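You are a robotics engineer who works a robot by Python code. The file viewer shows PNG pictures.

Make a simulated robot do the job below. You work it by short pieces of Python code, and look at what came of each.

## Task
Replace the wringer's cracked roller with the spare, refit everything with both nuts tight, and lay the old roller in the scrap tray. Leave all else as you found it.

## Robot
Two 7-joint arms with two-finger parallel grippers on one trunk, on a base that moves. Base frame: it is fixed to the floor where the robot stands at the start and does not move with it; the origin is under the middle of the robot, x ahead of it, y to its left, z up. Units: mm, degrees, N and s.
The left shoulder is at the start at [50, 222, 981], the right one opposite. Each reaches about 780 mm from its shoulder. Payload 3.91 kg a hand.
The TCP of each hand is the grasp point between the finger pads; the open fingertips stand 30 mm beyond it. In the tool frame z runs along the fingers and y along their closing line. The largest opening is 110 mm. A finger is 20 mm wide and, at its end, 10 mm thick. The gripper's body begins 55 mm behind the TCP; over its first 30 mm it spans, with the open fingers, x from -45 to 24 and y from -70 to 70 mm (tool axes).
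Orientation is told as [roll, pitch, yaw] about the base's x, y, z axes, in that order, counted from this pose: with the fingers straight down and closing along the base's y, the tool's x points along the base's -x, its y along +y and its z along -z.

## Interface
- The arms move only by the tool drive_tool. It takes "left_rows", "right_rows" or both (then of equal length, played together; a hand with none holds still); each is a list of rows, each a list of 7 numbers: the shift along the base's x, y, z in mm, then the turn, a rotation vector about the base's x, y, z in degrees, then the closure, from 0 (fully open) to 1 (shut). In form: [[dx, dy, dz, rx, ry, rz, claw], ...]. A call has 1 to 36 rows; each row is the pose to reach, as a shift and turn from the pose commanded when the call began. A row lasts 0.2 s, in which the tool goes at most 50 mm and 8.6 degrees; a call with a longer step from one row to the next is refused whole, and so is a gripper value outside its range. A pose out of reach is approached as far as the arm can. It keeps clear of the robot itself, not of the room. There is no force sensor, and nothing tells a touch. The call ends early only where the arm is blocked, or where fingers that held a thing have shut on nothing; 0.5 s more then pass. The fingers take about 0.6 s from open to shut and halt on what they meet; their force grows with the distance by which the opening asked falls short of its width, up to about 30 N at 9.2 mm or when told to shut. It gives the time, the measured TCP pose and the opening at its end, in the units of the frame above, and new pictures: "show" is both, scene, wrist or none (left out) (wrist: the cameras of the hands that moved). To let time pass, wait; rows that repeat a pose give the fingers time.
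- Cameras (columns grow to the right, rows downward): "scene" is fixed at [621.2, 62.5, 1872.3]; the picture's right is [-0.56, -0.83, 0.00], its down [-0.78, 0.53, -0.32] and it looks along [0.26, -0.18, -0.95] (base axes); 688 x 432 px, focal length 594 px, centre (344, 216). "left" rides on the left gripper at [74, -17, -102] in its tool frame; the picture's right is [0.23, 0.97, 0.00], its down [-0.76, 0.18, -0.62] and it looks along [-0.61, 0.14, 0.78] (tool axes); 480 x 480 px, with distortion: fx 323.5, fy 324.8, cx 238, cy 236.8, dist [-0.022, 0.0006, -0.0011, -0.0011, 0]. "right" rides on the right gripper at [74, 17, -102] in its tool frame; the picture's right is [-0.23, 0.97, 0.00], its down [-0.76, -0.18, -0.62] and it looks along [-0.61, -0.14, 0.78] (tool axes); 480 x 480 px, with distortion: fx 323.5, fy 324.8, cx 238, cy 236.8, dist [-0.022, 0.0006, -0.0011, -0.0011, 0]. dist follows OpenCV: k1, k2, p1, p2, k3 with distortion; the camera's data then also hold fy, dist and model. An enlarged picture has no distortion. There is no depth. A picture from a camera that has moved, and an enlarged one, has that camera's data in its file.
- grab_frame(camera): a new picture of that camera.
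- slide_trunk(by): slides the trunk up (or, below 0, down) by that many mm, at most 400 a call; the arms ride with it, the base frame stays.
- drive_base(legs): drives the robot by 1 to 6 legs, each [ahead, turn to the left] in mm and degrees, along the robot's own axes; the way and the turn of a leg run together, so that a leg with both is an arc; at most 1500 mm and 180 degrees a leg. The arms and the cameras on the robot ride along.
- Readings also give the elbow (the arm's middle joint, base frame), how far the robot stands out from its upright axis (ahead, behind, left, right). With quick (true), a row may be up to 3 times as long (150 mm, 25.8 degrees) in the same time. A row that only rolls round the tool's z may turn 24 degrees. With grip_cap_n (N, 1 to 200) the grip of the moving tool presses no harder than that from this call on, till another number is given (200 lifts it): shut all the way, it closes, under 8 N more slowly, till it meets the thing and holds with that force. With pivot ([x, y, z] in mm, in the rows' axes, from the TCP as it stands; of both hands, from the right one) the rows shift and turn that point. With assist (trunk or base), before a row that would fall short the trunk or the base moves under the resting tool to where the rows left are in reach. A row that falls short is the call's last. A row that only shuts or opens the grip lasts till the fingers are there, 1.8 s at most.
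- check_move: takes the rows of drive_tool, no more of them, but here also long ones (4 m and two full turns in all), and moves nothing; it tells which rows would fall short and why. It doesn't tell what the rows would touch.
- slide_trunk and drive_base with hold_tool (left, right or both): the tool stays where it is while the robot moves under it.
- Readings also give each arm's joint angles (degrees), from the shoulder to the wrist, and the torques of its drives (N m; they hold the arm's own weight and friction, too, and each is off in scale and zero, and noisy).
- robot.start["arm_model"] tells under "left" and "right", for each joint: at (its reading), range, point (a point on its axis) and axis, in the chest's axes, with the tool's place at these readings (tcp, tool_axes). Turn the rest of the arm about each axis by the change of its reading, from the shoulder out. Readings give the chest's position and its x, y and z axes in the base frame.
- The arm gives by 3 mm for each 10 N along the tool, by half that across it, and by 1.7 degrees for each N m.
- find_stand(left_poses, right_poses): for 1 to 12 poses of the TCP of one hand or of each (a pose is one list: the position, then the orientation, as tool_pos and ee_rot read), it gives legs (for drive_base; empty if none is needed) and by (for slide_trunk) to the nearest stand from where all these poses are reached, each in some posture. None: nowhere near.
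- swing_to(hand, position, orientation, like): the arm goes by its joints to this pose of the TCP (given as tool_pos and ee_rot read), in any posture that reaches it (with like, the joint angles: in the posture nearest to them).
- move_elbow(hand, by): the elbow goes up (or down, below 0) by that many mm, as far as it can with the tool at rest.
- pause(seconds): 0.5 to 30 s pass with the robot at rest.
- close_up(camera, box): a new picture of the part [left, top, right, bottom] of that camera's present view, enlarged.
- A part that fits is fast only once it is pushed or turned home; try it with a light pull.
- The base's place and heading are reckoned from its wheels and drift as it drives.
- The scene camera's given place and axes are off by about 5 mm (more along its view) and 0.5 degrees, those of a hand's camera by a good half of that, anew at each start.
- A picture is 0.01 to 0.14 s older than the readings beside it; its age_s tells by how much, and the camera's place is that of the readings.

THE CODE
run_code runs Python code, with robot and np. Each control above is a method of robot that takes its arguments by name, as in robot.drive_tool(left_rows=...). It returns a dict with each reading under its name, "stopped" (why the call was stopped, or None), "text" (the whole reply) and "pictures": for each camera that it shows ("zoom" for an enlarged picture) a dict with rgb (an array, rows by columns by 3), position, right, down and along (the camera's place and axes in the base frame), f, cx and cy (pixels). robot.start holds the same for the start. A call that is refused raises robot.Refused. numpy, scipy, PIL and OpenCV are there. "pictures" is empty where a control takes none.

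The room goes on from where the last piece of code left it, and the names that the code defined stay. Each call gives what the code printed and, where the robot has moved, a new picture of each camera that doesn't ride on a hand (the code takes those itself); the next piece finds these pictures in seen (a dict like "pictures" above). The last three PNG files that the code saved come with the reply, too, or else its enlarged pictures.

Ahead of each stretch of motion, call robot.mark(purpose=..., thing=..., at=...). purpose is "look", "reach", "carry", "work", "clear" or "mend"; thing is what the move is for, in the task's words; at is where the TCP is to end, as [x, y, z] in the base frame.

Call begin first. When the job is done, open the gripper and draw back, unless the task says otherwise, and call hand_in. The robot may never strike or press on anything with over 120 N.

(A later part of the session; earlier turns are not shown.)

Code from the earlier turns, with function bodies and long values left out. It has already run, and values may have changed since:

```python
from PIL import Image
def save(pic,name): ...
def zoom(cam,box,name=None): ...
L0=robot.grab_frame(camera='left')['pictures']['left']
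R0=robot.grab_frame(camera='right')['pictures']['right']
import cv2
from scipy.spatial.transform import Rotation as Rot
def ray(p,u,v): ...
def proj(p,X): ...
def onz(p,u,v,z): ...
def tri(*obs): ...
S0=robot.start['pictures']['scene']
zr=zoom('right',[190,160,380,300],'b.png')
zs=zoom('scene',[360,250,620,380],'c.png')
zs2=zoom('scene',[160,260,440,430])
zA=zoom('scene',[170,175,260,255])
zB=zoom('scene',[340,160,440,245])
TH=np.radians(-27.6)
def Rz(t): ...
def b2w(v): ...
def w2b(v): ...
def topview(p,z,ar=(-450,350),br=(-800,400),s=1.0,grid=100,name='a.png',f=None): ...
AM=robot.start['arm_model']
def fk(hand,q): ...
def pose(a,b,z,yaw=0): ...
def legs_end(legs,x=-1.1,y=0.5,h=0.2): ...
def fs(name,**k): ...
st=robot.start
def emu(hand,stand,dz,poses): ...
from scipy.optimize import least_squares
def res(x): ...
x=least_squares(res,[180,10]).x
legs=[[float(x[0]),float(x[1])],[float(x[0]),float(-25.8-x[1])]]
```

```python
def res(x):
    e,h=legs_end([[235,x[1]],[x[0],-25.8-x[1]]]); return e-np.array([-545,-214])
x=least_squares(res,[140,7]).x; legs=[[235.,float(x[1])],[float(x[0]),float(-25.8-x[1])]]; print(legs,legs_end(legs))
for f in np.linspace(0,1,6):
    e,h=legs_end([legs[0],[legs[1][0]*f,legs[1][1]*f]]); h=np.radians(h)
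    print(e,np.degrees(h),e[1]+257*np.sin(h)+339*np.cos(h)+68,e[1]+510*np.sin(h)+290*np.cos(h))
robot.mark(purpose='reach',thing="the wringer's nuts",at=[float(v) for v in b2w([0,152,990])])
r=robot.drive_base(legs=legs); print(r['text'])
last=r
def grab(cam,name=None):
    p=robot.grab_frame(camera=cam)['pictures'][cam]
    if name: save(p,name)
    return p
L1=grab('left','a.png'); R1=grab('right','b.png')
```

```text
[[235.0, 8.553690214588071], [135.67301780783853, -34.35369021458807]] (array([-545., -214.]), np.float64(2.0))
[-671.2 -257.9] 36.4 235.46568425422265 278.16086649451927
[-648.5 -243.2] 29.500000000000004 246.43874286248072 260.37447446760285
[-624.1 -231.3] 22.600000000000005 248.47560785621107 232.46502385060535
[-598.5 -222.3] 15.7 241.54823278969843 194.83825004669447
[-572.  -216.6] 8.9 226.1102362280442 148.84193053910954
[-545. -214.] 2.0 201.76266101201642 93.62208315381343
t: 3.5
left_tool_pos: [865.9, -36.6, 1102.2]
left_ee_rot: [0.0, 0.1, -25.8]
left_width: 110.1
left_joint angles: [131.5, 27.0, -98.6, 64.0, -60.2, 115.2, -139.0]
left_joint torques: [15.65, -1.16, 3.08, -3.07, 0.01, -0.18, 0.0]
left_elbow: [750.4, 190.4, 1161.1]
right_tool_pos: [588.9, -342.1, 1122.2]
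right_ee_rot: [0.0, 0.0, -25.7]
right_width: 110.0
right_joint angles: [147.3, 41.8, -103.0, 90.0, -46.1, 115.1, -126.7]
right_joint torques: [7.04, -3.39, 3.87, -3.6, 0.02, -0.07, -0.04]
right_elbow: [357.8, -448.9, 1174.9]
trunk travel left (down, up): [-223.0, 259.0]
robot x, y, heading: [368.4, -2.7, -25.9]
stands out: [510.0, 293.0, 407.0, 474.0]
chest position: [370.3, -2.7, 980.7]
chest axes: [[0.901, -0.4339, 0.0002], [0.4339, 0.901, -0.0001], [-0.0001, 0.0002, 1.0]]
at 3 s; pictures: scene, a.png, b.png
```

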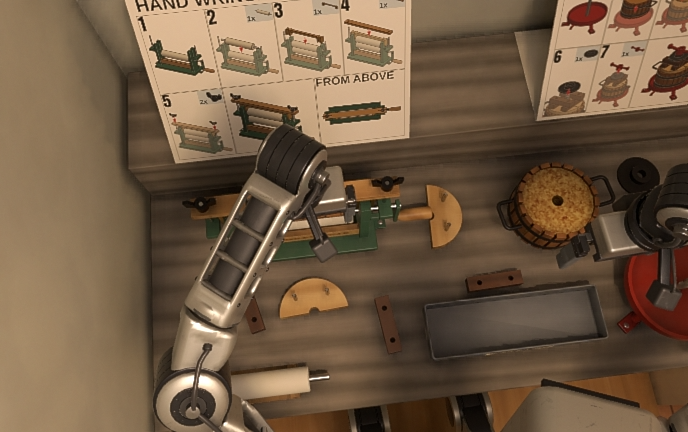

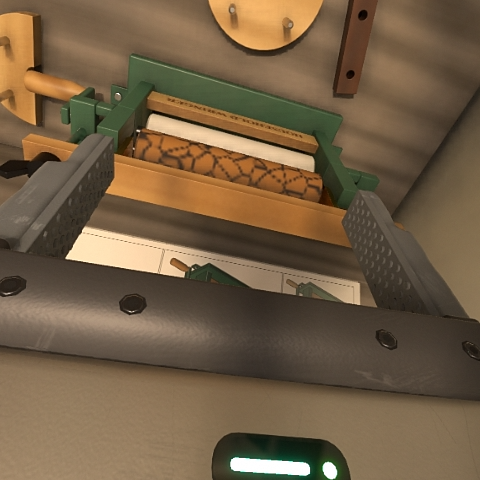

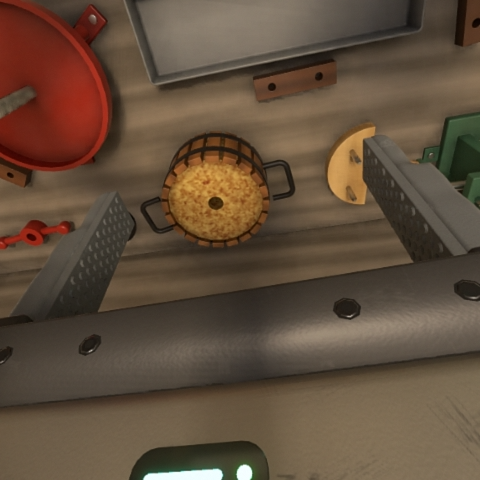

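```python
L1a=zoom('left',[0,50,170,220],'a.png')
L1b=zoom('left',[260,95,410,245],'b.png')
L1c=zoom('left',[205,0,385,180])
R1a=zoom('right',[320,90,480,250],'c.png')
R1b=zoom('right',[240,20,360,140])
S1=seen['scene']
print(w2b(last['left_tool_pos']),w2b(last['right_tool_pos']),w2b(last['left_elbow']),w2b(last['chest position']))
```

```text
[ -84.6  -13.8 1102.2] [-188.6 -412.9 1122.2] [-292.2  133.9 1161.1] [-539.6 -213.4  980.7]
at 3 s; pictures: a.png, b.png, c.png
```

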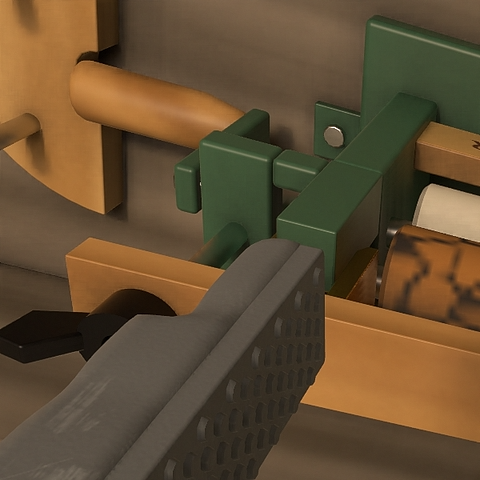

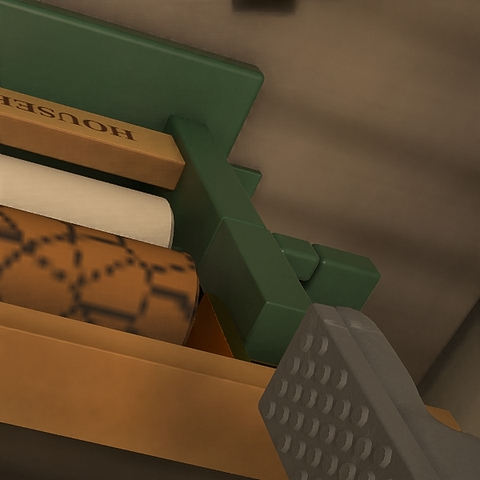

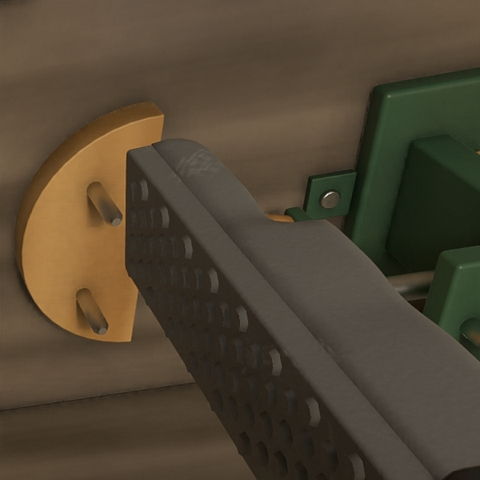

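```python
def T(name,*obs):
    X,e=tri(*obs); print(name,w2b(X),np.round(e,1)); return X
T('bolt R  L+R',(L1a,333.5,136),(R1a,330,199.5))
T('bolt R  L+S',(L1a,333.5,136),(zB,294.5,314))
T('bolt R  R+S',(R1a,330,199.5),(zB,294.5,314))
T('base corner L+R',(L1a,367,25),(R1a,383,93))
T('bar corner L+S',(L1a,66,255),(zB,395,171))
T('post R top corner',(L1a,277,218),(zB,248,256))
T('post R top corner',(L1a,335,232),(zB,197,261))
T('post L top corner',(L1b,267,302),(zA,397,281))
T('block2 hole R+S',(R1,271.5,86.5),(zs,399,118.5))
T('block2 hole R+R',(R1,271.5,86.5),(zr,59,299.5))
T('block2 hole R+R',(R1,319,76),(zr,139,313))
T('block1 hole L+S',(L1,350.5,73.5),(zs2,206.5,82))
T('basket',(R1,216,203),(S0,557.5,200.5))
T('screw base',(R1,33,92),(R0,36,202))
print('wall', w2b(onz(L1,398,215,757)), w2b(onz(L1,479,85,757)))
```

```text
bolt R  L+R [  -3.5 -152.6  769.7] [1.4 1.4]
bolt R  L+S [  -3.5 -151.5  771.3] [1.9 1.9]
bolt R  R+S [  -0.6 -151.5  767.4] [0.2 0.2]
base corner L+R [ -55.8 -139.1  772.9] [0.1 0.1]
bar corner L+S [ -18.  -171.5  959.7] [1.6 1.6]
post R top corner [ -32.2 -122.9  933.1] [1.5 1.5]
post R top corner [ -30.9 -106.3  930. ] [1.6 1.6]
post L top corner [-13.8 129.6 888. ] [2.4 2.4]
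block2 hole R+S [-145.  -378.2  777.9] [2.3 2.3]
block2 hole R+R [-148.4 -375.9  781.3] [2.1 2.1]
block2 hole R+R [-148.6 -315.2  779.3] [1.8 1.8]
block1 hole L+S [-108.2  118.8  784.7] [1. 1.]
basket [ -15.6 -482.   822.6] [0.9 0.9]
screw base [-207.6 -662.2  809.8] [2.2 2.2]
wall [ 70.6 307.6 757. ] [-139.   297.5  757. ]
at 3 s; pictures: none, as the robot has not moved
```

```python
def rd(r,h):
    p=w2b(r[h+'_tool_pos']); e=r[h+'_ee_rot']
    return np.array([p[0],p[1],p[2],e[2]+27.6,r[h+'_width']])
def show(r,hands=('left','right')):
    if r['stopped']: print('STOPPED',r['stopped'])
    for h in hands:
        print(h,'t',r['t'],rd(r,h),'rp',r[h+'_ee_rot'][:2],'elbow',w2b(r[h+'_elbow']))
        print('    q',r[h+'_joint angles'],'tau',r[h+'_joint torques'])
r=robot.slide_trunk(by=190,hold_tool='both'); last=r; show(r); print(r['chest position'],r['stands out'])
```

```text
left t 6.8 [ -83.4  -14.8 1102.6    1.8  110.1] rp [0.0, 0.1] elbow [-283.3  194.7 1275.8]
    q [117.0, 39.7, -105.1, 93.3, -69.3, 91.6, -128.8] tau [15.62, -1.26, 4.17, -3.02, 0.1, 0.06, 0.03]
right t 6.8 [-188.2 -412.5 1118.9    1.9  110. ] rp [0.0, 0.0] elbow [-334.5 -661.1 1297. ]
    q [134.2, 54.5, -112.3, 120.4, -61.4, 90.8, -118.9] tau [7.85, -2.9, 5.13, -2.82, 0.15, 0.05, -0.08]
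[370.3, -4.1, 1170.0] [510.0, 293.0, 466.0, 520.0]
at 7 s; pictures: scene
```

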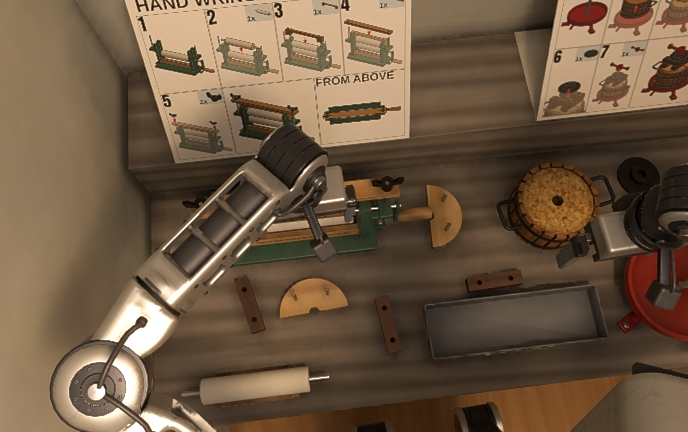

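```python
def Rtool(yaw_w): return Rz(np.radians(yaw_w))@np.diag([-1.,1,-1])
def ik(hand,q,p,R,it=30):
    q=np.array(q,float); rg=np.array(AM[hand]['range'])
    for _ in range(it):
        t,Rt,pts,axs=fk(hand,q)
        e=np.r_[(p-t)/1000,Rot.from_matrix(R@Rt.T).as_rotvec()]
        if np.linalg.norm(e)<1e-5: break
        J=np.vstack([np.cross(axs,(t-pts)/1000).T,axs.T])
        q=np.clip(q+np.degrees(J.T@np.linalg.solve(J@J.T+1e-5*np.eye(6),e)),rg[:,0],rg[:,1])
    return q,np.linalg.norm(e)
def simpath(hand,r,wps,q=None,verbose=True):
    C=np.array(r['chest position']); hd=np.radians(r['robot x, y, heading'][2]); Rc=Rz(hd)
    q=np.array(r[hand+'_joint angles']) if q is None else q
    cur=rd(r,hand)[:4]; mx=-1e9
    for w in wps:
        w=np.array(w[:4],float)
        for f in np.linspace(0,1,25)[1:]:
            x=cur+(w-cur)*f
            q,e=ik(hand,q,Rc.T@(b2w(x[:3])-C),Rc.T@Rtool(x[3]-27.6))
            el=w2b(Rc@fk(hand,q)[2][3]+C); mx=max(mx,el[1])
        cur=w
        if verbose: print(w,'q',q,'elbow',el,'max b',round(mx),'err',round(e,4))
    return q
simpath('left',last,[(-3,152,1050,90),(-3,152,990,90),(-3,152,990,180),(-3,152,990,270),(-3,152,990,300)])
simpath('right',last,[(-3,-152,1050,-90),(-3,-152,990,-180),(-3,-152,990,0)])
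```

```text
[  -3.  152. 1050.   90.] q [ 111.9   43.5 -116.4   64.1  -71.2   87.4  -75.2] elbow [-286.3  207.2 1246.8] max b 211 err 0.0
[ -3. 152. 990.  90.] q [ 106.1   44.3 -117.7   66.   -72.7   80.1  -74.3] elbow [-282.3  210.6 1223.5] max b 211 err 0.0
[ -3. 152. 990. 180.] q [ 109.4   42.8 -124.5   66.   -68.1   77.4   14.7] elbow [-281.1  205.7 1235.6] max b 211 err 0.0
[ -3. 152. 990. 270.] q [ 113.4   40.4 -133.2   66.   -61.7   73.8  102.9] elbow [-279.   197.4 1251.2] max b 211 err 0.0
[ -3. 152. 990. 300.] q [ 114.9   39.3 -136.6   66.   -59.    72.4  132.1] elbow [-278.   193.4 1257.3] max b 211 err 0.0
[  -3. -152. 1050.  -90.] q [ 110.3  -11.4 -121.6   41.9  -50.2   83.4  -43.1] elbow [-210.6 -351.5 1260.2] max b -352 err 0.0
[  -3. -152.  990. -180.] q [ 108.6  -14.  -134.6   44.7  -40.4   73.4   45.1] elbow [-210.1 -341.3 1247.8] max b -341 err 0.0
[  -3. -152.  990.    0.] q [ 101.8   -9.3 -115.6   44.7  -61.9   80.  -129.5] elbow [-197.9 -360.8 1221. ] max b -341 err 0.0
at 7 s; pictures: none, as the robot has not moved
```

```python
CMD={h:rd(last,h) for h in('left','right')}
for h in CMD: CMD[h][4]=110.
LOG=[]
def plan(paths,v=40.,w=8.0,blend=1,ease=True,nmin=1):
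    """paths: hand -> list of (a,b,z,yaw,width), equal counts. returns hand -> array of poses, one per row"""
    hs=list(paths); P={h:np.array([CMD[h]]+[list(x) for x in paths[h]],float) for h in hs}
    n=len(P[hs[0]])-1
    vs=np.broadcast_to(v,(n,))
    dur=np.array([max(max(np.linalg.norm(P[h][i+1,:3]-P[h][i,:3])/vs[i],abs(P[h][i+1,3]-P[h][i,3])/w,abs(P[h][i+1,4]-P[h][i,4])/35.,0.5) for h in hs) for i in range(n)])
    ts=np.r_[0,np.cumsum(dur)]
    N=max(nmin,int(np.ceil(ts[-1]+2*blend-0.2)))
    tt=np.linspace(-blend,ts[-1]+blend,N+1)[1:]
    off=np.linspace(-blend,blend,21)
    return {h:np.array([[np.interp(t+off,ts,P[h][:,k]).mean() for k in range(5)] for t in tt]) for h in hs}
def torows(h,poses):
    return [[*map(float,Rz(TH)@(p[:3]-CMD[h][:3])),0.,0.,float(p[3]-CMD[h][3]),float(np.clip(1-p[4]/110.,0,1))] for p in np.array(poses,float)]
def play(pl,check=True,quiet=False,**k):
    global last
    args={h+'_rows':torows(h,pl[h]) for h in pl}
    if check:
        t=robot.check_move(**args)['text']
        if 'every row' not in t: raise RuntimeError(t)
    r=robot.drive_tool(**args,**k); last=r
    for h in pl: CMD[h]=np.array(pl[h][-1],float)
    LOG.append(({h:CMD[h].copy() for h in CMD},r))
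    if not quiet or r['stopped']:
        show(r,list(pl))
        for h in pl: print('   ',h,'meas-cmd',rd(r,h)-CMD[h])
    if r['stopped']: print(r['text']); raise RuntimeError('stopped')
    return r
def go(v=40.,w=8.0,blend=1,kw={},**paths): return play(plan(paths,v,w,blend),**kw)
def mark(purpose,thing,p): robot.mark(purpose=purpose,thing=thing,at=[float(x) for x in b2w(p[:3])])
mark('reach','the two wing nuts',[-3,152,992])
r=go(left=[(-3,152,1045,90,76)],right=[(-3,-152,1045,-90,76)])
L2=grab('left','a.png'); R2=grab('right','b.png')
```

```text
left t 10.2 [  -0.7  154.  1043.6   90.3   75.9] rp [0.2, 0.1] elbow [-286.1  208.6 1242.6]
    q [110.8, 43.2, -116.2, 63.5, -71.3, 86.9, -75.3] tau [17.4, -1.74, 3.63, -2.34, -0.04, -0.22, 0.0]
right t 10.2 [  -2.6 -152.  1047.8  -90.3   76.2] rp [-0.1, 0.1] elbow [-209.2 -353.2 1259.7]
    q [109.6, -10.9, -121.1, 42.3, -51.0, 83.1, -42.6] tau [14.15, 2.59, 3.01, -3.48, 0.0, -0.17, -0.09]
    left meas-cmd [ 2.3  2.  -1.4  0.3 -0.1]
    right meas-cmd [ 0.4  0.   2.8 -0.3  0.2]
at 10 s; pictures: scene, a.png, b.png
```

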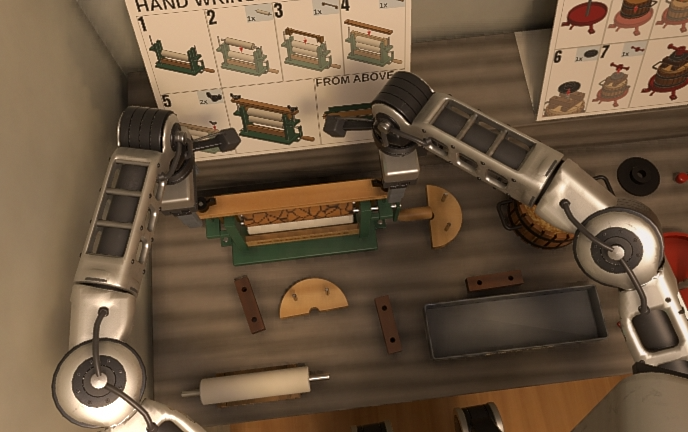

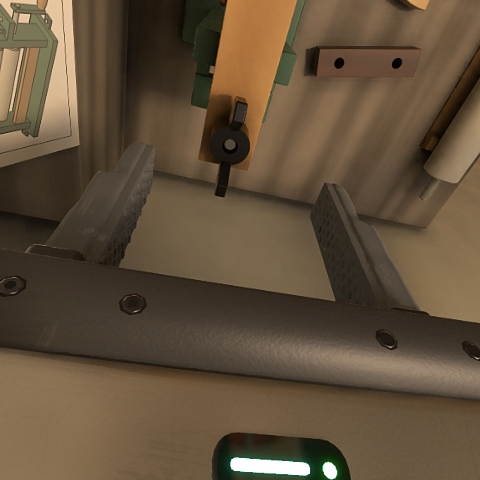

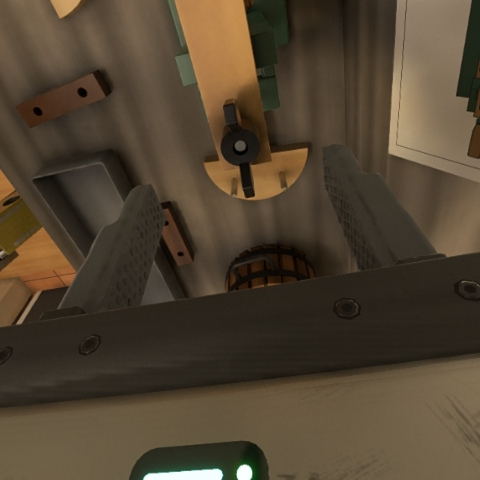

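```python
def bright(p,name,g=0.55):
    Image.fromarray((255*(p['rgb']/255.)**g).astype(np.uint8)).save(name)
L2a=zoom('left',[175,90,285,200]); bright(L2a,'a.png')
R2a=zoom('right',[184,92,294,202]); bright(R2a,'b.png')
L2b=zoom('left',[300,10,430,140]); R2b=zoom('right',[0,40,130,170])
L2c=zoom('left',[170,0,310,140]); R2c=zoom('right',[160,0,300,140])
L2f=zoom('left',[110,60,360,310]); R2f=zoom('right',[120,60,370,310])
Image.fromarray(np.hstack([L2f['rgb'],R2f['rgb']])).save('c.png')
for p in (L2a,R2a): print(w2b(p['position']),p['f'],p['cx'],p['cy'])
rL2=last
```

```text
[  15.5   79.6 1146.6] 1405.6 274.3 638.3
[  16.   -81.6 1149.1] 1405.6 235.2 629.7
at 10 s; pictures: a.png, b.png, c.png
```

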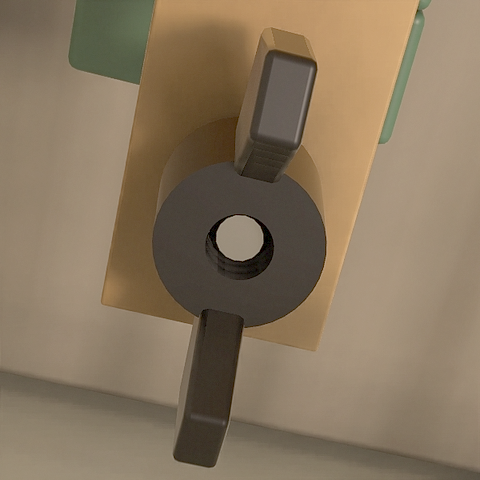

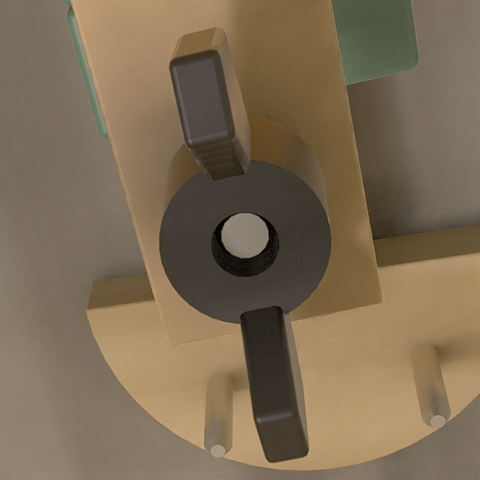

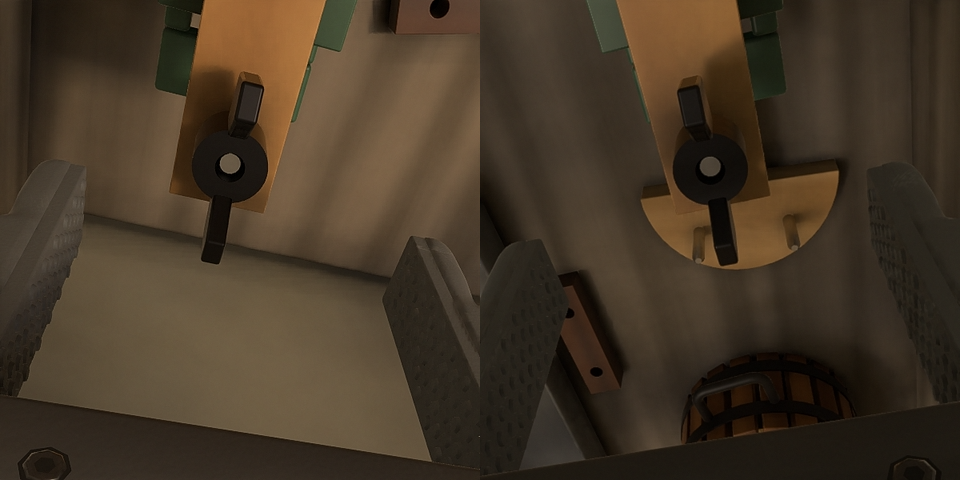

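```python
FL1=zoom('left',[105,120,185,200]); FL2=zoom('left',[285,165,365,245])
FR1=zoom('right',[110,165,190,245]); FR2=zoom('right',[295,125,375,205])
def pair(ps,name,g=0.55):
    Image.fromarray(np.hstack([(255*(p['rgb']/255.)**g).astype(np.uint8) for p in ps])).save(name)
pair([FL1,FL2],'a.png'); pair([FR1,FR2],'b.png'); pair([L1c,L2b],'c.png')
```

```text
at 10 s; pictures: a.png, b.png, c.png
```

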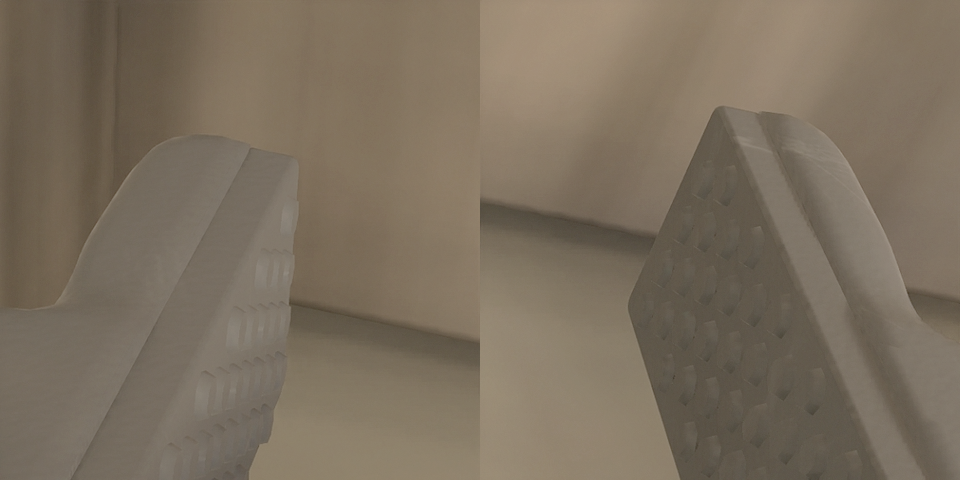

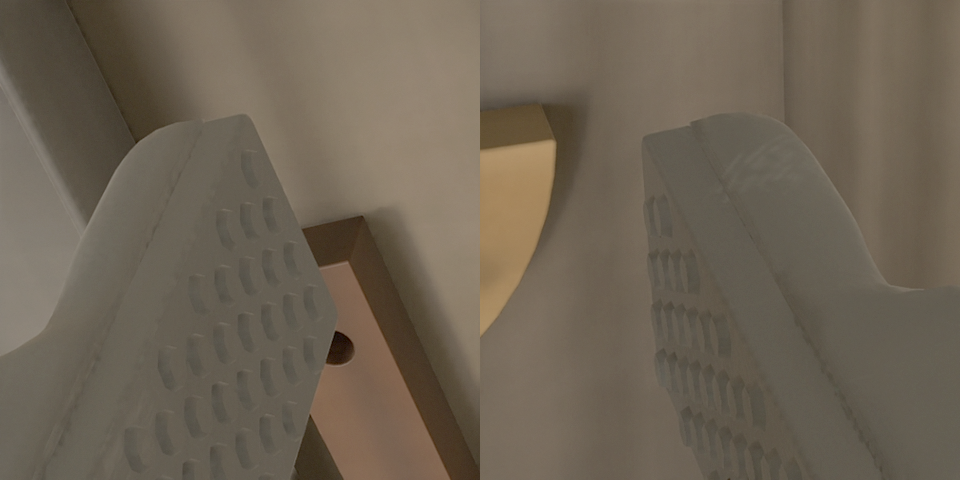

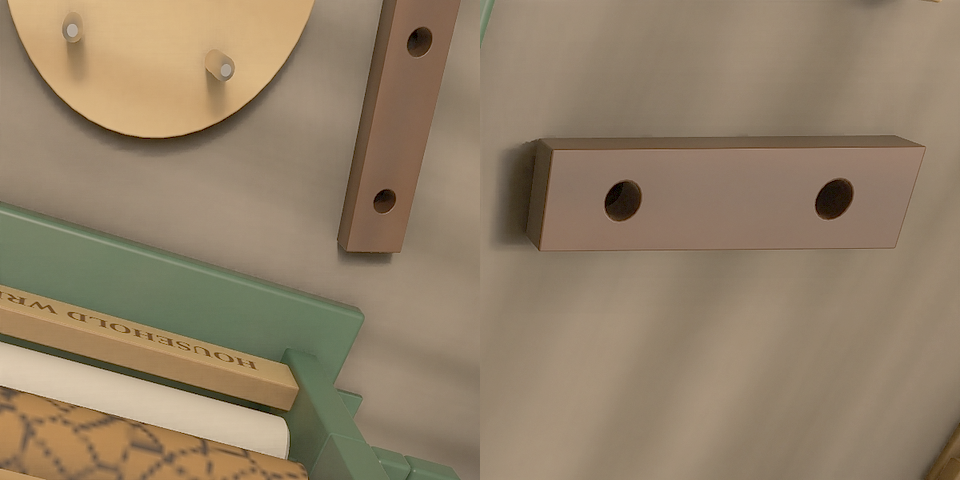

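```python
def toolpose(r,h):
    return np.array(r[h+'_tool_pos'],float), Rot.from_euler('xyz',r[h+'_ee_rot'],degrees=True).as_matrix()@np.diag([-1.,1,-1])
def camR(p): return np.array([p['right'],p['down'],p['along']],float).T
MOUNT={}
for h,pp in (('left',[(L0,st),(L2,rL2)]),('right',[(R0,st),(R2,rL2)])):
    ts=[];Rs=[]
    for p,r_ in pp:
        t,R=toolpose(r_,h); ts.append(R.T@(p['position']-t)); Rs.append(R.T@camR(p))
    print(ts)
    MOUNT[h]=(np.array([74,-17 if h=='left' else 17,-102.]),Rot.from_matrix(np.array(Rs)).mean().as_matrix())
    print(np.round(MOUNT[h][1].T,4).tolist())
CAL={'left':np.zeros(6),'right':np.zeros(6)}
def cor(p,h,c=None,d=None):
    c=CAL[h] if c is None else c
    Rc=camR(p); Rt=Rc@MOUNT[h][1].T
    q=dict(p); R2_=Rt@Rot.from_rotvec(np.radians(c[3:])).as_matrix()@MOUNT[h][1]
    pos=np.array(p['position'])+Rt@c[:3]
    if d is not None:
        pos=pos+d[:3]; R2_=Rot.from_rotvec(np.radians(d[3:])).as_matrix()@R2_
    q['position']=pos; q['right'],q['down'],q['along']=R2_.T
    return q
def tool2w(p,h,x):
    Rt=camR(p)@MOUNT[h][1].T
    return np.array(p['position'])+Rt@(np.array(x,float)-MOUNT[h][0])
def w2tool(p,h,X):
    Rt=camR(p)@MOUNT[h][1].T
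    return Rt.T@(np.array(X)-np.array(p['position']))+MOUNT[h][0]
FING=[('left',FL1,76,-1,1,299,157),('left',FL2,76,1,1,238,104),('left',FL2,76,1,-1,147,308),
('left',L1a,110,-1,1,323,250),('left',L1b,110,1,1,315,304),('left',L1b,110,1,-1,258,406),
('right',FR1,76,-1,1,247,112),('right',FR1,76,-1,-1,338,322),('right',FR2,76,1,1,162,136),('right',R1a,110,1,1,126,151)]
OBS=[('boltR','left','L1',L1a,333.5,136),('boltR','right','R1',R1a,330,199.5),
('barFR','left','L1',L1a,66,255),('barFR','right','R2',R2a,170,345),
('h1','left','L1',L1c,384.5,201.5),('h1','left','L2',L2b,142.5,200.5),('h2','left','L1',L1c,419.5,41.5),('h2','left','L2',L2b,354.5,199),
('peg1','right','R1',R1a,116,221.5),('peg1','right','R2',R2a,218,451),('peg2','right','R1',R1a,102.5,330),('peg2','right','R2',R2a,437.5,421)]
def BA(verbose=True):
    names=sorted({o[0] for o in OBS}); views=sorted({o[2] for o in OBS})
    X0=[tri(*[(o[3],o[4],o[5]) for o in OBS if o[0]==n])[0] for n in names]
    def unpack(x): return {'left':x[:6],'right':x[6:12]},x[12:15],x[15:15+6*len(views)].reshape(-1,6),x[15+6*len(views):].reshape(-1,3)
    def f(x):
        c,g,d,X=unpack(x); r=[]
        for h,p,w,sy,sx,u,v in FING:
            r+=list((proj(cor(p,h,c[h]),tool2w(p,h,[sx*g[0],sy*(w/2+g[1]),g[2]]))-[u,v])/(p['f']/323*0.5))
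        for n,h,vw,p,u,v in OBS:
            r+=list((proj(cor(p,h,c[h],d[views.index(vw)]),X[names.index(n)])-[u,v])/1.0)
        for h in c: r+=list(c[h][:3]/2.5)+list(c[h][3:]/0.3)
        r+=[(g[0]-9)/2,(g[1]-0.4)/0.5,(g[2]-30)/0.7]
        r+=list((d/np.array([.4,.4,.4,.06,.06,.06])).ravel())
        return np.array(r)
    x0=np.r_[np.zeros(12),9,0.4,30,np.zeros(6*len(views)),np.ravel(X0)]
    s=least_squares(f,x0); c,g,d,X=unpack(s.x)
    for h in c: CAL[h]=c[h].copy()
    if verbose:
        print({h:np.round(c[h],2).tolist() for h in c},np.round(g,2).tolist(),'cost',s.cost)
        print(s.fun[:2*len(FING)]); print(s.fun[2*len(FING):2*len(FING)+2*len(OBS)])
        for n,x in zip(names,X): print(n,w2b(x))
    return dict(zip(views,d)),dict(zip(names,X))
DV,PX=BA()
cl=cor(L2a,'left',d=DV['L2']); cr=cor(R2a,'right',d=DV['R2'])
zbar=PX['barFR'][2]
print('bar corners L',w2b(onz(cl,102,304,zbar)),w2b(onz(cl,316,351,zbar)),'R',w2b(onz(cr,170,345,zbar)),w2b(onz(cr,382,301,zbar)))
for z in (972,976,980,984): print(z,w2b(onz(cl,239.5,245,z)),w2b(onz(cr,245,243,z)), np.linalg.norm(onz(cl,152,243,z)-onz(cl,326,243,z)))
```

```text
[array([  73.3,  -17.5, -101.2]), array([  74.6,  -15.4, -102.9])]
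[[0.227, 0.9739, 0.0006], [-0.7622, 0.178, -0.6224], [-0.6063, 0.1408, 0.7827]]
[array([  74.9,   17.2, -101.4]), array([  70.7,   18. , -101.2])]
[[-0.2259, 0.9741, 0.0003], [-0.7611, -0.1763, -0.6242], [-0.608, -0.1413, 0.7813]]
{'left': [-1.6, 0.82, -0.4, 0.11, -0.06, 0.26], 'right': [-1.93, 0.33, 0.54, 0.18, 0.29, 0.1]} [9.87, 0.97, 29.99] cost 6.409240859702589
[-0.4 -0.   0.4  0.3  0.3  0.3  0.9 -0.4 -1.  -0.9 -0.   1.  -0.2  0.9
  0.3 -0.9 -0.1  0.3  0.3 -0. ]
[-0.1  0.2  0.  -0.2 -0.3  0.  -0.  -0.2  0.  -0.  -0.  -0.   0.2 -0.
 -0.  -0.1 -0.   0.  -0.  -0.  -0.1  0.2 -0.1 -0.1]
barFR [ -16.8 -174.1  957.9]
boltR [  -1.8 -154.2  766.8]
h1 [-103.5  122.6  773. ]
h2 [-163.   108.4  772.6]
peg1 [ -37.1 -276.1  815.1]
peg2 [  22.9 -280.8  814.6]
bar corners L [ 18.8 172.9 957.9] [-13.2 173.2 957.9] R [ -16.8 -174.1  957.9] [  15.1 -174.4  957.9]
972 [  2.3 153.9 972. ] [  -0.9 -155.5  972. ] 22.612422710286744
976 [  2.6 152.2 976. ] [  -0.5 -153.8  976. ] 22.095495205035167
980 [  2.9 150.6 980. ] [  -0.1 -152.2  980. ] 21.578567699783594
984 [  3.1 148.9 984. ] [   0.3 -150.6  984. ] 21.061640194532018
at 10 s; pictures: none, as the robot has not moved
```

```python
def pictcp(p,h):
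    Rt=camR(p)@MOUNT[h][1].T
    e=Rot.from_matrix(Rt@np.diag([-1.,1,-1])).as_euler('xyz',degrees=True)
    return np.r_[w2b(tool2w(p,h,[0,0,0])),e[2]+27.6,e[:2]]
print(pictcp(L2,'left'),pictcp(R2,'right'))
print(pictcp(L1,'left'),pictcp(R1,'right'))
g=robot.grab_frame(camera='right'); print(g['text'], pictcp(g['pictures']['right'],'right'))
def atpose(p,h,x):
    """picture p with the camera placed (bench frame) for tool pose x=(a,b,z,yaw), calibrated"""
    c=CAL[h]; Rt=Rtool(x[3]); q=dict(p)
    q['position']=np.array(x[:3],float)+Rt@(MOUNT[h][0]+c[:3])
    q['right'],q['down'],q['along']=(Rt@Rot.from_rotvec(np.radians(c[3:])).as_matrix()@MOUNT[h][1]).T
    return q
def circ(c,r,n=60):
    t=np.linspace(0,2*np.pi,n); return np.array(c,float)+r*np.stack([np.cos(t),np.sin(t),0*t],-1)
def overlay(p,curves,g=0.55,s=1):
    im=(255*(p['rgb']/255.)**g).astype(np.uint8); im=cv2.resize(im,None,fx=s,fy=s,interpolation=cv2.INTER_CUBIC).copy()
    cols=[(255,0,0),(0,255,0),(0,128,255),(255,255,0),(255,0,255),(0,255,255)]
    for i,c in enumerate(curves):
        uv=(proj(p,np.array(c,float))+0.5)*s-0.5
        cv2.polylines(im,[np.round(uv*16).astype(np.int32)],False,cols[i%6],1,cv2.LINE_AA,4)
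    return im
pl=atpose(L2a,'left',[-1.1,153.8,1044.1,90.2]); pr=atpose(R2a,'right',[-1.8,-153.8,1047.5,-90.2])
ims=[]
for p,uv in ((pl,(239.5,245)),(pr,(245,243))):
    c=onz(p,*uv,974); print(c)
    ims.append(overlay(p,[circ(c,11.1),circ(c-[0,0,16],11.1),circ(c,4.4)]))
Image.fromarray(np.hstack(ims)).save('a.png')
for z in (980,983,986,989):
    print(z,onz(pl,291,52,z),onz(pl,194,465,z),onz(pl,274,143,z),onz(pl,207,419,z),'|',onz(pr,194,53,z),onz(pr,288,459,z))
```

```text
[  -2.1  153.4 1044.5   90.2    0.2    0.1] [  -1.5 -155.2 1046.9  -90.3   -0.1    0.2]
[ -84.4  -14.2 1101.8    1.9    0.1   -0. ] [-187.7 -414.3 1122.5    1.8    0.1    0.1]
taken [  -1.5 -155.2 1046.9  -90.3   -0.1    0.2]
[  3.7 153.5 974. ]
[  -0.9 -154.2  974. ]
980 [  3.2 127.3 980. ] [  3.5 183.5 980. ] [  2.8 137.8 980. ] [  3.2 176.  980. ] | [  -0.9 -127.9  980. ] [  -1.7 -183.9  980. ]
983 [  3.4 126.5 983. ] [  3.7 181.6 983. ] [  3.  136.8 983. ] [  3.4 174.3 983. ] | [  -0.6 -127.1  983. ] [  -1.4 -182.1  983. ]
986 [  3.7 125.6 986. ] [  3.9 179.8 986. ] [  3.2 135.8 986. ] [  3.6 172.6 986. ] | [  -0.3 -126.2  986. ] [  -1.  -180.2  986. ]
989 [  3.9 124.8 989. ] [  4.1 178.  989. ] [  3.5 134.7 989. ] [  3.8 170.9 989. ] | [   0.  -125.4  989. ] [  -0.7 -178.4  989. ]
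at 10 s; pictures: a.png
```

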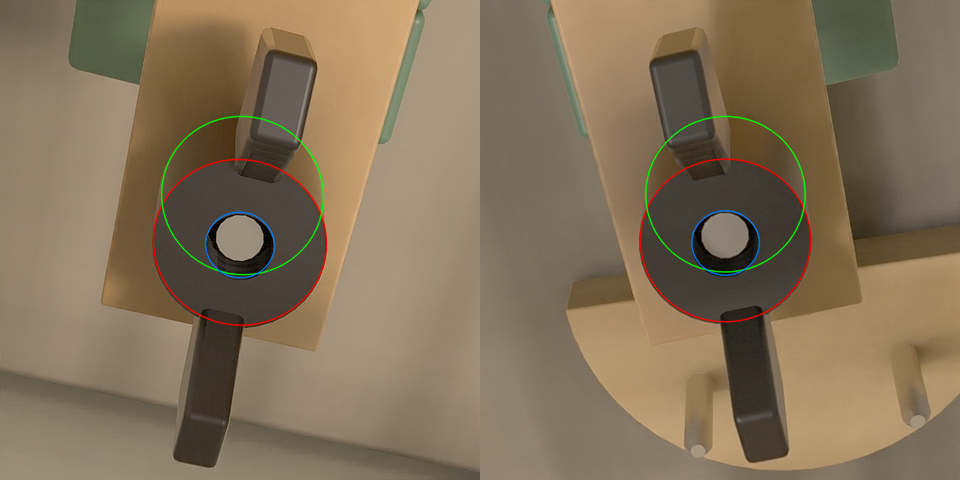

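```python
o,d=ray(S0,127,2); o=w2b(o); d=d@Rz(TH); print('sheet upper edge',o+d*(211-o[1])/d[1])
CMD['left'][:4]=[-1.1,153.8,1044.1,90.2]; CMD['right'][:4]=[-1.8,-153.8,1047.5,-90.2]
NUT={'left':np.array([3.7,153.5]),'right':np.array([-0.9,-154.2])}
V={'left':[(L2a,CMD['left'].copy())],'right':[(R2a,CMD['right'].copy())]}
assert (o+d*(211-o[1])/d[1])[0]>160
r=go(left=[(*NUT['left'],996,179.5,70)],right=[(*NUT['right'],996,-180.5,70)])
NB={'left':[135,100,335,300],'right':[140,100,340,300]}
def nutpics(name='a.png',hs=('left','right'),dz=0):
    ims=[]
    for h in hs:
        p=zoom(h,NB[h]); V[h].append((p,CMD[h].copy())); print(h,'pic-cmd',pictcp(p,h)[:3]-CMD[h][:3])
        q=atpose(p,h,CMD[h]); c=np.r_[NUT[h],974+dz]
        ims.append(overlay(q,[circ(c,11.1),circ(c-[0,0,16],11.1),circ(c,4.4)]))
    Image.fromarray(np.hstack(ims)).save(name)
nutpics()
```

```text
sheet upper edge [ 262.5  211.  1142.9]
left t 13.4 [  2.5 152.1 996.2 179.3  70.2] rp [0.1, -0.2] elbow [-277.4  197.7 1239.1]
    q [108.5, 41.3, -123.1, 63.0, -67.9, 78.9, 12.8] tau [17.31, -2.17, 3.52, -3.42, 0.04, 0.03, -0.03]
right t 13.4 [  -0.9 -153.3  994.4  179.7   70.1] rp [-0.1, 0.0] elbow [-200.4 -354.7 1232.1]
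    q [104.6, -10.0, -121.4, 45.0, -55.1, 77.9, 49.4] tau [14.06, 2.09, 3.15, -3.21, -0.01, -0.09, -0.11]
    left meas-cmd [-1.2 -1.4  0.2 -0.2  0.2]
    right meas-cmd [  0.    0.9  -1.6 360.2   0.1]
left pic-cmd [-1.7 -2.4  0.3]
right pic-cmd [-1.8 -0.4 -1.1]
at 13 s; pictures: scene, a.png
```

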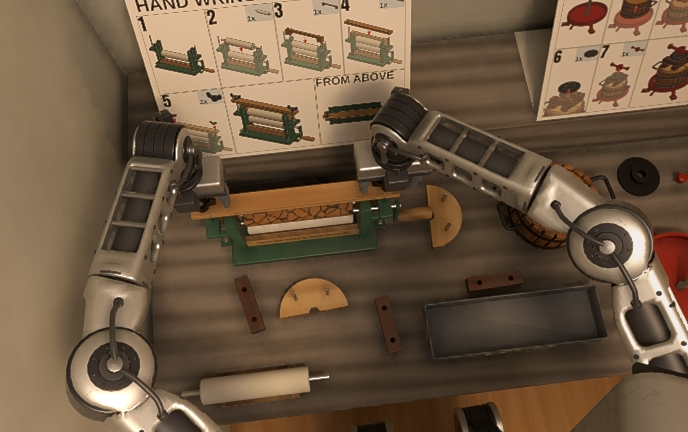

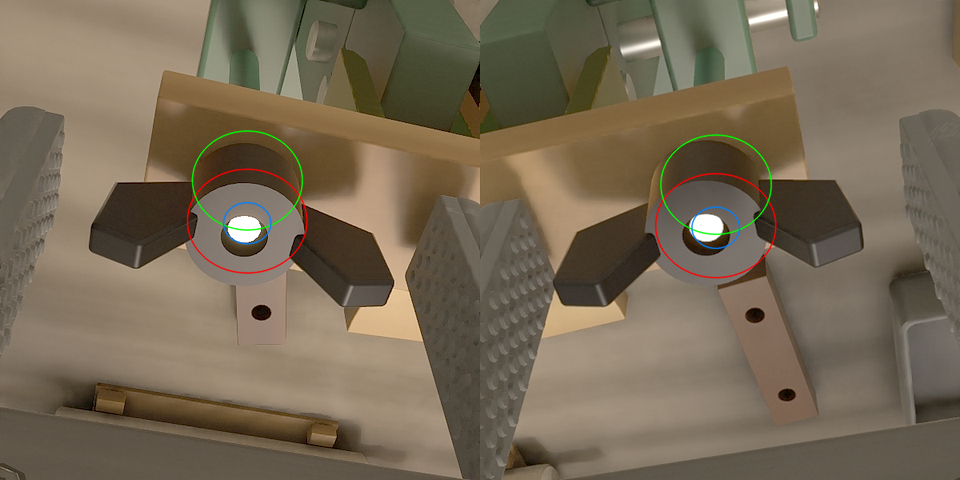

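```python
UV={'left':[(239.5,245),(244.5,235)],'right':[(245,243),(226.5,234)]}
for h in V:
    X,e=tri(*[(atpose(p,h,x),*uv) for (p,x),uv in zip(V[h],UV[h])]); print(h,X,np.round(e,2))
    X,e=tri(*[(cor(p,h),*uv) for (p,x),uv in zip(V[h],UV[h])]); print('   by readings',w2b(X),np.round(e,2))
# apparent size: wing top span in both views, as a check of height
for h,w0,w1 in (('left',[(291,52),(194,465)],[(90,254),(388,303)]),('right',[(194,53),(288,459)],[(80,303),(381,252)])):
    for z in (982,985,988,991):
        a=[onz(atpose(*V[h][0][:1],h,V[h][0][1]),*u,z) for u in w0]; b=[onz(atpose(*V[h][1][:1],h,V[h][1][1]),*u,z) for u in w1]
        print(h,z,np.round([np.linalg.norm(a[0]-a[1]),np.linalg.norm(b[0]-b[1])],2).tolist(),(a[0]+a[1])/2,(b[0]+b[1])/2)
Lx=zoom('left',[180,0,380,200]); Rx=zoom('right',[100,0,300,200]); pair([Lx,Rx],'b.png')
L3=grab('left'); R3=grab('right'); pair([L3,R3],'c.png',0.8)
P3={h:CMD[h].copy() for h in CMD}
```

```text
left [  3.3 153.2 976.5] [0.8 0.8]
   by readings [  2.5 151.4 979. ] [0.3 0.3]
right [  -0.5 -152.9  976.7] [0.2 0.2]
   by readings [  -0.3 -153.4  978.3] [0.2 0.2]
left 982 [55.51, 55.67] [  3.5 154.5 982. ] [ -3.4 152.7 982. ]
left 985 [54.49, 54.24] [  3.7 153.2 985. ] [ -1.3 153.1 985. ]
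left 988 [53.48, 52.8] [  3.9 151.8 988. ] [  0.7 153.6 988. ]
left 991 [52.47, 51.37] [  4.2 150.5 991. ] [  2.8 154.  991. ]
right 982 [55.33, 55.84] [  -1.1 -155.   982. ] [  -6.2 -151.3  982. ]
right 985 [54.33, 54.39] [  -0.8 -153.7  985. ] [  -4.2 -151.9  985. ]
right 988 [53.34, 52.94] [  -0.5 -152.4  988. ] [  -2.2 -152.4  988. ]
right 991 [52.35, 51.49] [  -0.2 -151.1  991. ] [  -0.2 -153.   991. ]
at 13 s; pictures: b.png, c.png
```

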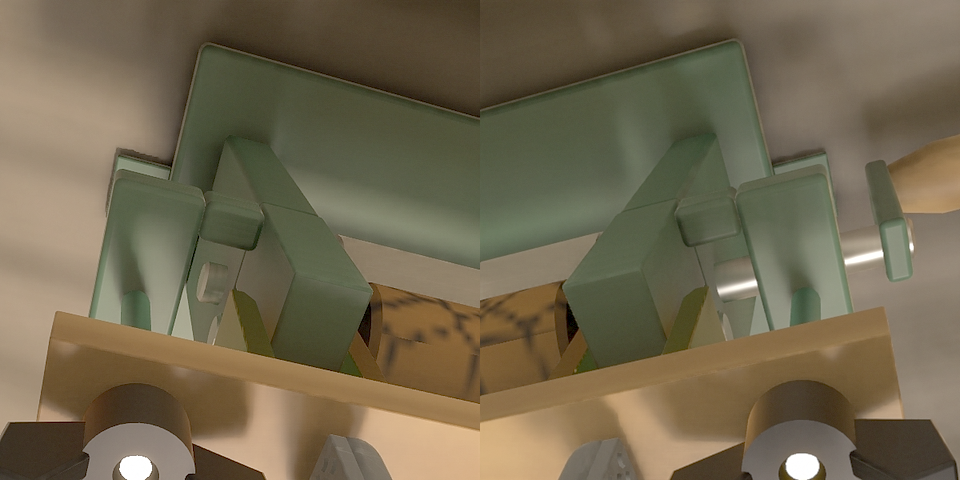

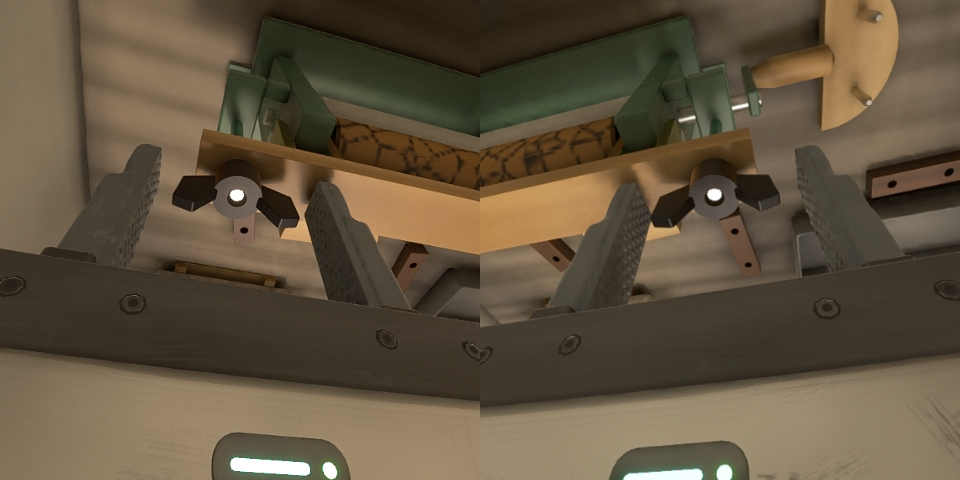

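```python
NUT={'left':np.array([3.3,153.5]),'right':np.array([-0.5,-153.0])}
HZ=976.6
def nutpics(name='a.png',hs=('left','right'),dz=0):
    ims=[]
    for h in hs:
        p=zoom(h,NB[h]); V[h].append((p,CMD[h].copy())); print(h,'pic-cmd',pictcp(p,h)[:3]-CMD[h][:3])
        q=atpose(p,h,CMD[h]); c=np.r_[NUT[h],HZ+(dz[h] if isinstance(dz,dict) else dz)]
        ims.append(overlay(q,[circ(c,11),circ(c-[0,0,16],11),circ(c,4.4)]))
    Image.fromarray(np.hstack(ims)).save(name)
mark('work','the two wing nuts',[*NUT['left'],996])
y0={'left':179.5,'right':-180.5}
pl={h:[(*NUT[h],996,y0[h],60),(*NUT[h],996,y0[h],0),(*NUT[h],996,y0[h]+3,0),(*NUT[h],996,y0[h]+7,0)] for h in y0}
r=play(pl)
nutpics()
```

```text
left t 14.8 [  1.8 151.6 996.5 185.8  52.6] rp [0.1, 0.1] elbow [-277.8  202.9 1237.4]
    q [108.9, 41.6, -123.4, 63.6, -67.9, 78.6, 19.5] tau [18.77, -2.79, 3.74, -2.66, 0.53, 0.09, 0.25]
right t 14.8 [  -1.8 -151.8  995.4  186.1   52.9] rp [0.0, -0.1] elbow [-200.  -355.6 1231.3]
    q [104.1, -10.2, -120.6, 44.4, -55.9, 78.4, 43.0] tau [14.53, 1.68, 4.09, -3.98, -0.17, -0.29, -0.42]
    left meas-cmd [-1.5 -1.9  0.5 -0.7 52.6]
    right meas-cmd [ -1.3   1.2  -0.6 359.6  52.9]
left pic-cmd [-1.2 -0.6 -0.1]
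right pic-cmd [-1.5  0.4 -0.7]
at 15 s; pictures: scene, a.png
```

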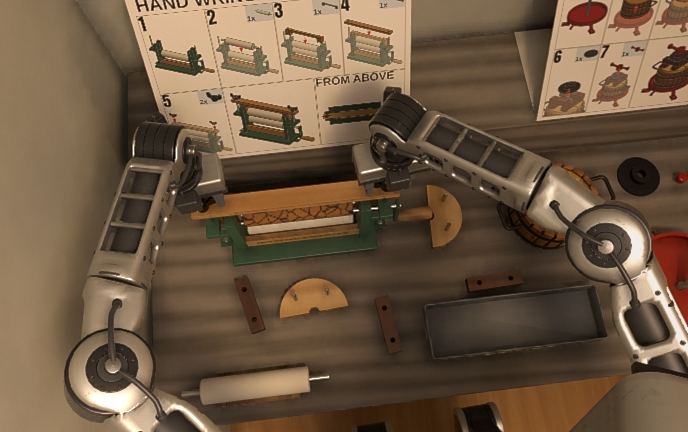

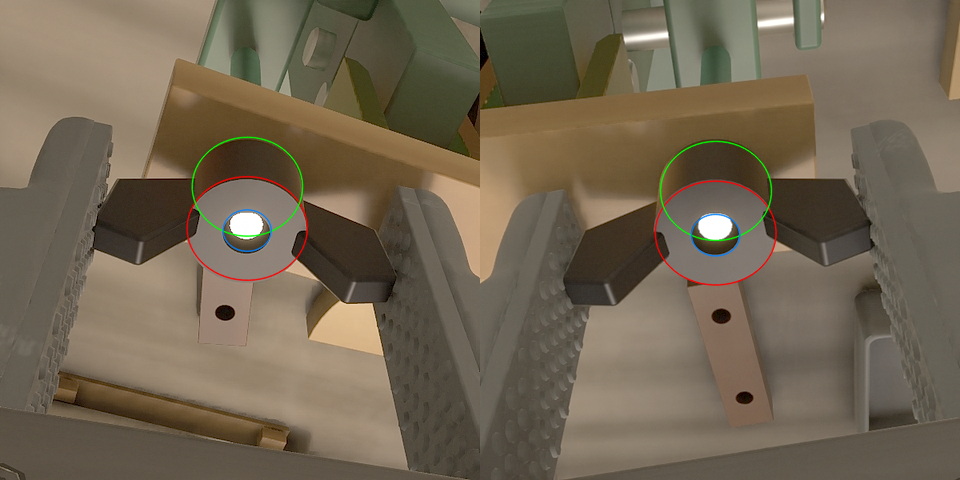

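```python
TURN={'left':7.,'right':7.}
def roll(h,to,n,start=None):
    s=(CMD[h] if start is None else np.array(start,float)).copy()
    wt=np.ones(n); 
    if n>2: wt[0]=wt[-1]=0.55
    f=np.cumsum(wt)/wt.sum(); out=np.tile(s,(n,1)); out[:,3]=s[3]+(to-s[3])*f
    return out
YE={'left':299.5,'right':-20.5}
for h in YE: TURN[h]+=YE[h]-CMD[h][3]
r=play({h:roll(h,YE[h],8) for h in YE})
print(TURN); nutpics()
```

```text
left t 16.7 [  1.9 152.8 995.8 -60.5  52.6] rp [0.2, 0.1] elbow [-277.8  202.  1237.2]
    q [109.2, 41.6, -123.9, 63.9, -67.8, 78.4, 133.4] tau [16.5, -2.78, 3.62, -1.85, 0.69, -0.32, 0.07]
right t 16.7 [  -1.4 -151.5  996.9  -20.3   52.9] rp [-0.1, -0.1] elbow [-196.2 -366.1 1206.3]
    q [98.6, -8.2, -106.6, 43.8, -71.4, 84.1, -108.2] tau [13.66, 0.65, 4.17, -1.78, 0.11, 0.04, -0.1]
    left meas-cmd [  -1.4   -0.7   -0.2 -360.    52.6]
    right meas-cmd [-0.9  1.5  0.9  0.2 52.9]
{'left': np.float64(120.0), 'right': np.float64(160.0)}
left pic-cmd [-3.3 -1.4  0.4]
right pic-cmd [0.1 0.1 0.6]
at 17 s; pictures: scene, a.png
```

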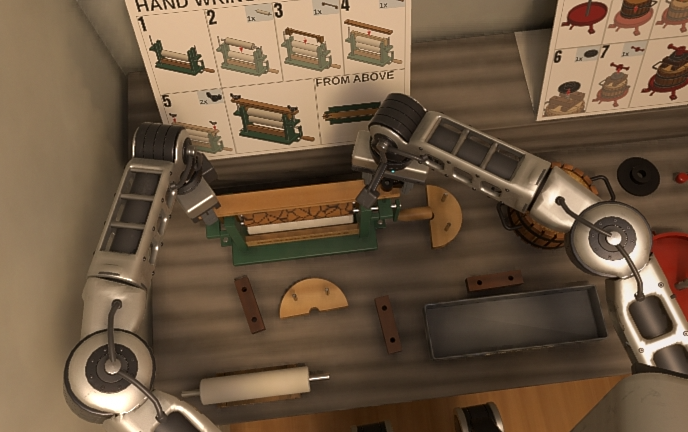

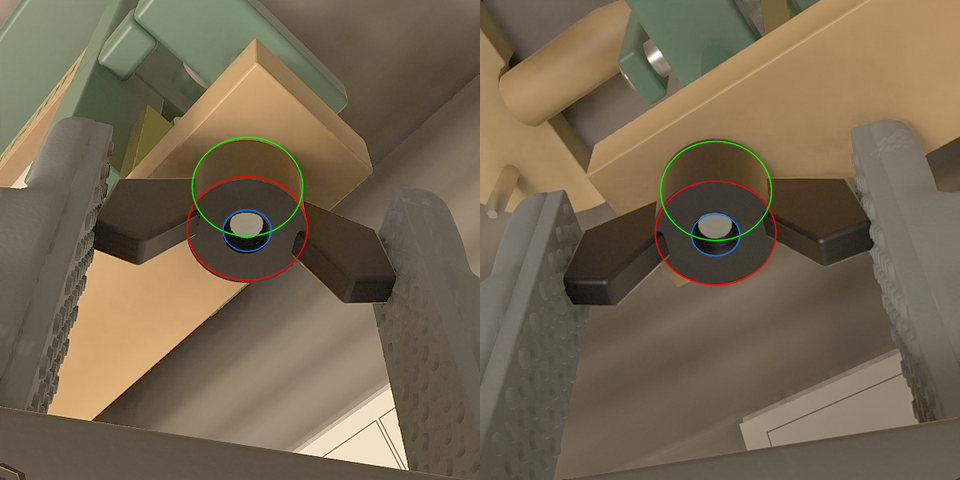

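```python
HB={'left':[198,153,278,233],'right':[198,155,278,235]}
HP={'left':[],'right':[]}
def hubpics(hs=('left','right')):
    for h in hs: HP[h].append((zoom(h,HB[h]),CMD[h].copy(),TURN[h]))
def strip(name='b.png',n=3):
    rows=[np.hstack([(255*(p['rgb'][90:390,90:390]/255.)**0.5).astype(np.uint8) for p,_,_ in HP[h][-n:]]) for h in HP]
    w=max(r.shape[1] for r in rows); Image.fromarray(np.vstack([np.pad(r,((0,0),(0,w-r.shape[1]),(0,0))) for r in rows])).save(name)
hubpics()
PITCH=1.25
def cycle(h,sgn=1,ang=180.,bias=2.0,back=180.,zg=None):
    c=CMD[h].copy(); rows=[]
    c[4]=66; rows.append(c.copy())
    ys=c[3]-sgn*back
    c[:2]=NUT[h]; c[2]=(996+TURN[h]/360*PITCH) if zg is None else zg; c[3]-=sgn*8; rows.append(c.copy())
    for d in np.array([23,23,23,23,23,23,22,12.])/172*(back-8): c[3]-=sgn*d; rows.append(c.copy())
    c[4]=0; rows.append(c.copy())
    c[2]+=bias; c[3]+=sgn*8; rows.append(c.copy())
    for d in np.array([23,23,23,23,23,23,22,12.])/172*(ang-8): c[3]+=sgn*d; rows.append(c.copy())
    return np.array(rows)
r=play({h:cycle(h) for h in NUT})
for h in NUT: TURN[h]+=180
print(TURN); hubpics(); strip(); nutpics(dz={h:TURN[h]/360*PITCH for h in NUT})
```

```text
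left t 21.9 [  1.8 153.1 996.8 -60.6  52.6] rp [-0.1, -0.1] elbow [-276.2  204.3 1227.6]
    q [107.7, 42.5, -120.6, 63.9, -69.9, 79.8, 133.7] tau [19.87, -3.01, 4.58, -3.19, 0.41, -0.6, 0.04]
right t 21.9 [  -1.  -151.2  996.7  -20.4   52.9] rp [-0.2, -0.1] elbow [-194.4 -363.3 1209.4]
    q [98.6, -7.9, -106.2, 44.1, -71.6, 84.3, -107.8] tau [15.37, 0.56, 4.68, -2.66, -0.09, -0.38, -0.11]
    left meas-cmd [  -1.5   -0.4   -1.6 -360.1   52.6]
    right meas-cmd [-0.5  1.8 -1.9  0.1 52.9]
{'left': np.float64(300.0), 'right': np.float64(340.0)}
left pic-cmd [-2.1 -3.3 -0.9]
right pic-cmd [-0.6  1.9 -0.8]
at 22 s; pictures: scene, b.png, a.png
```

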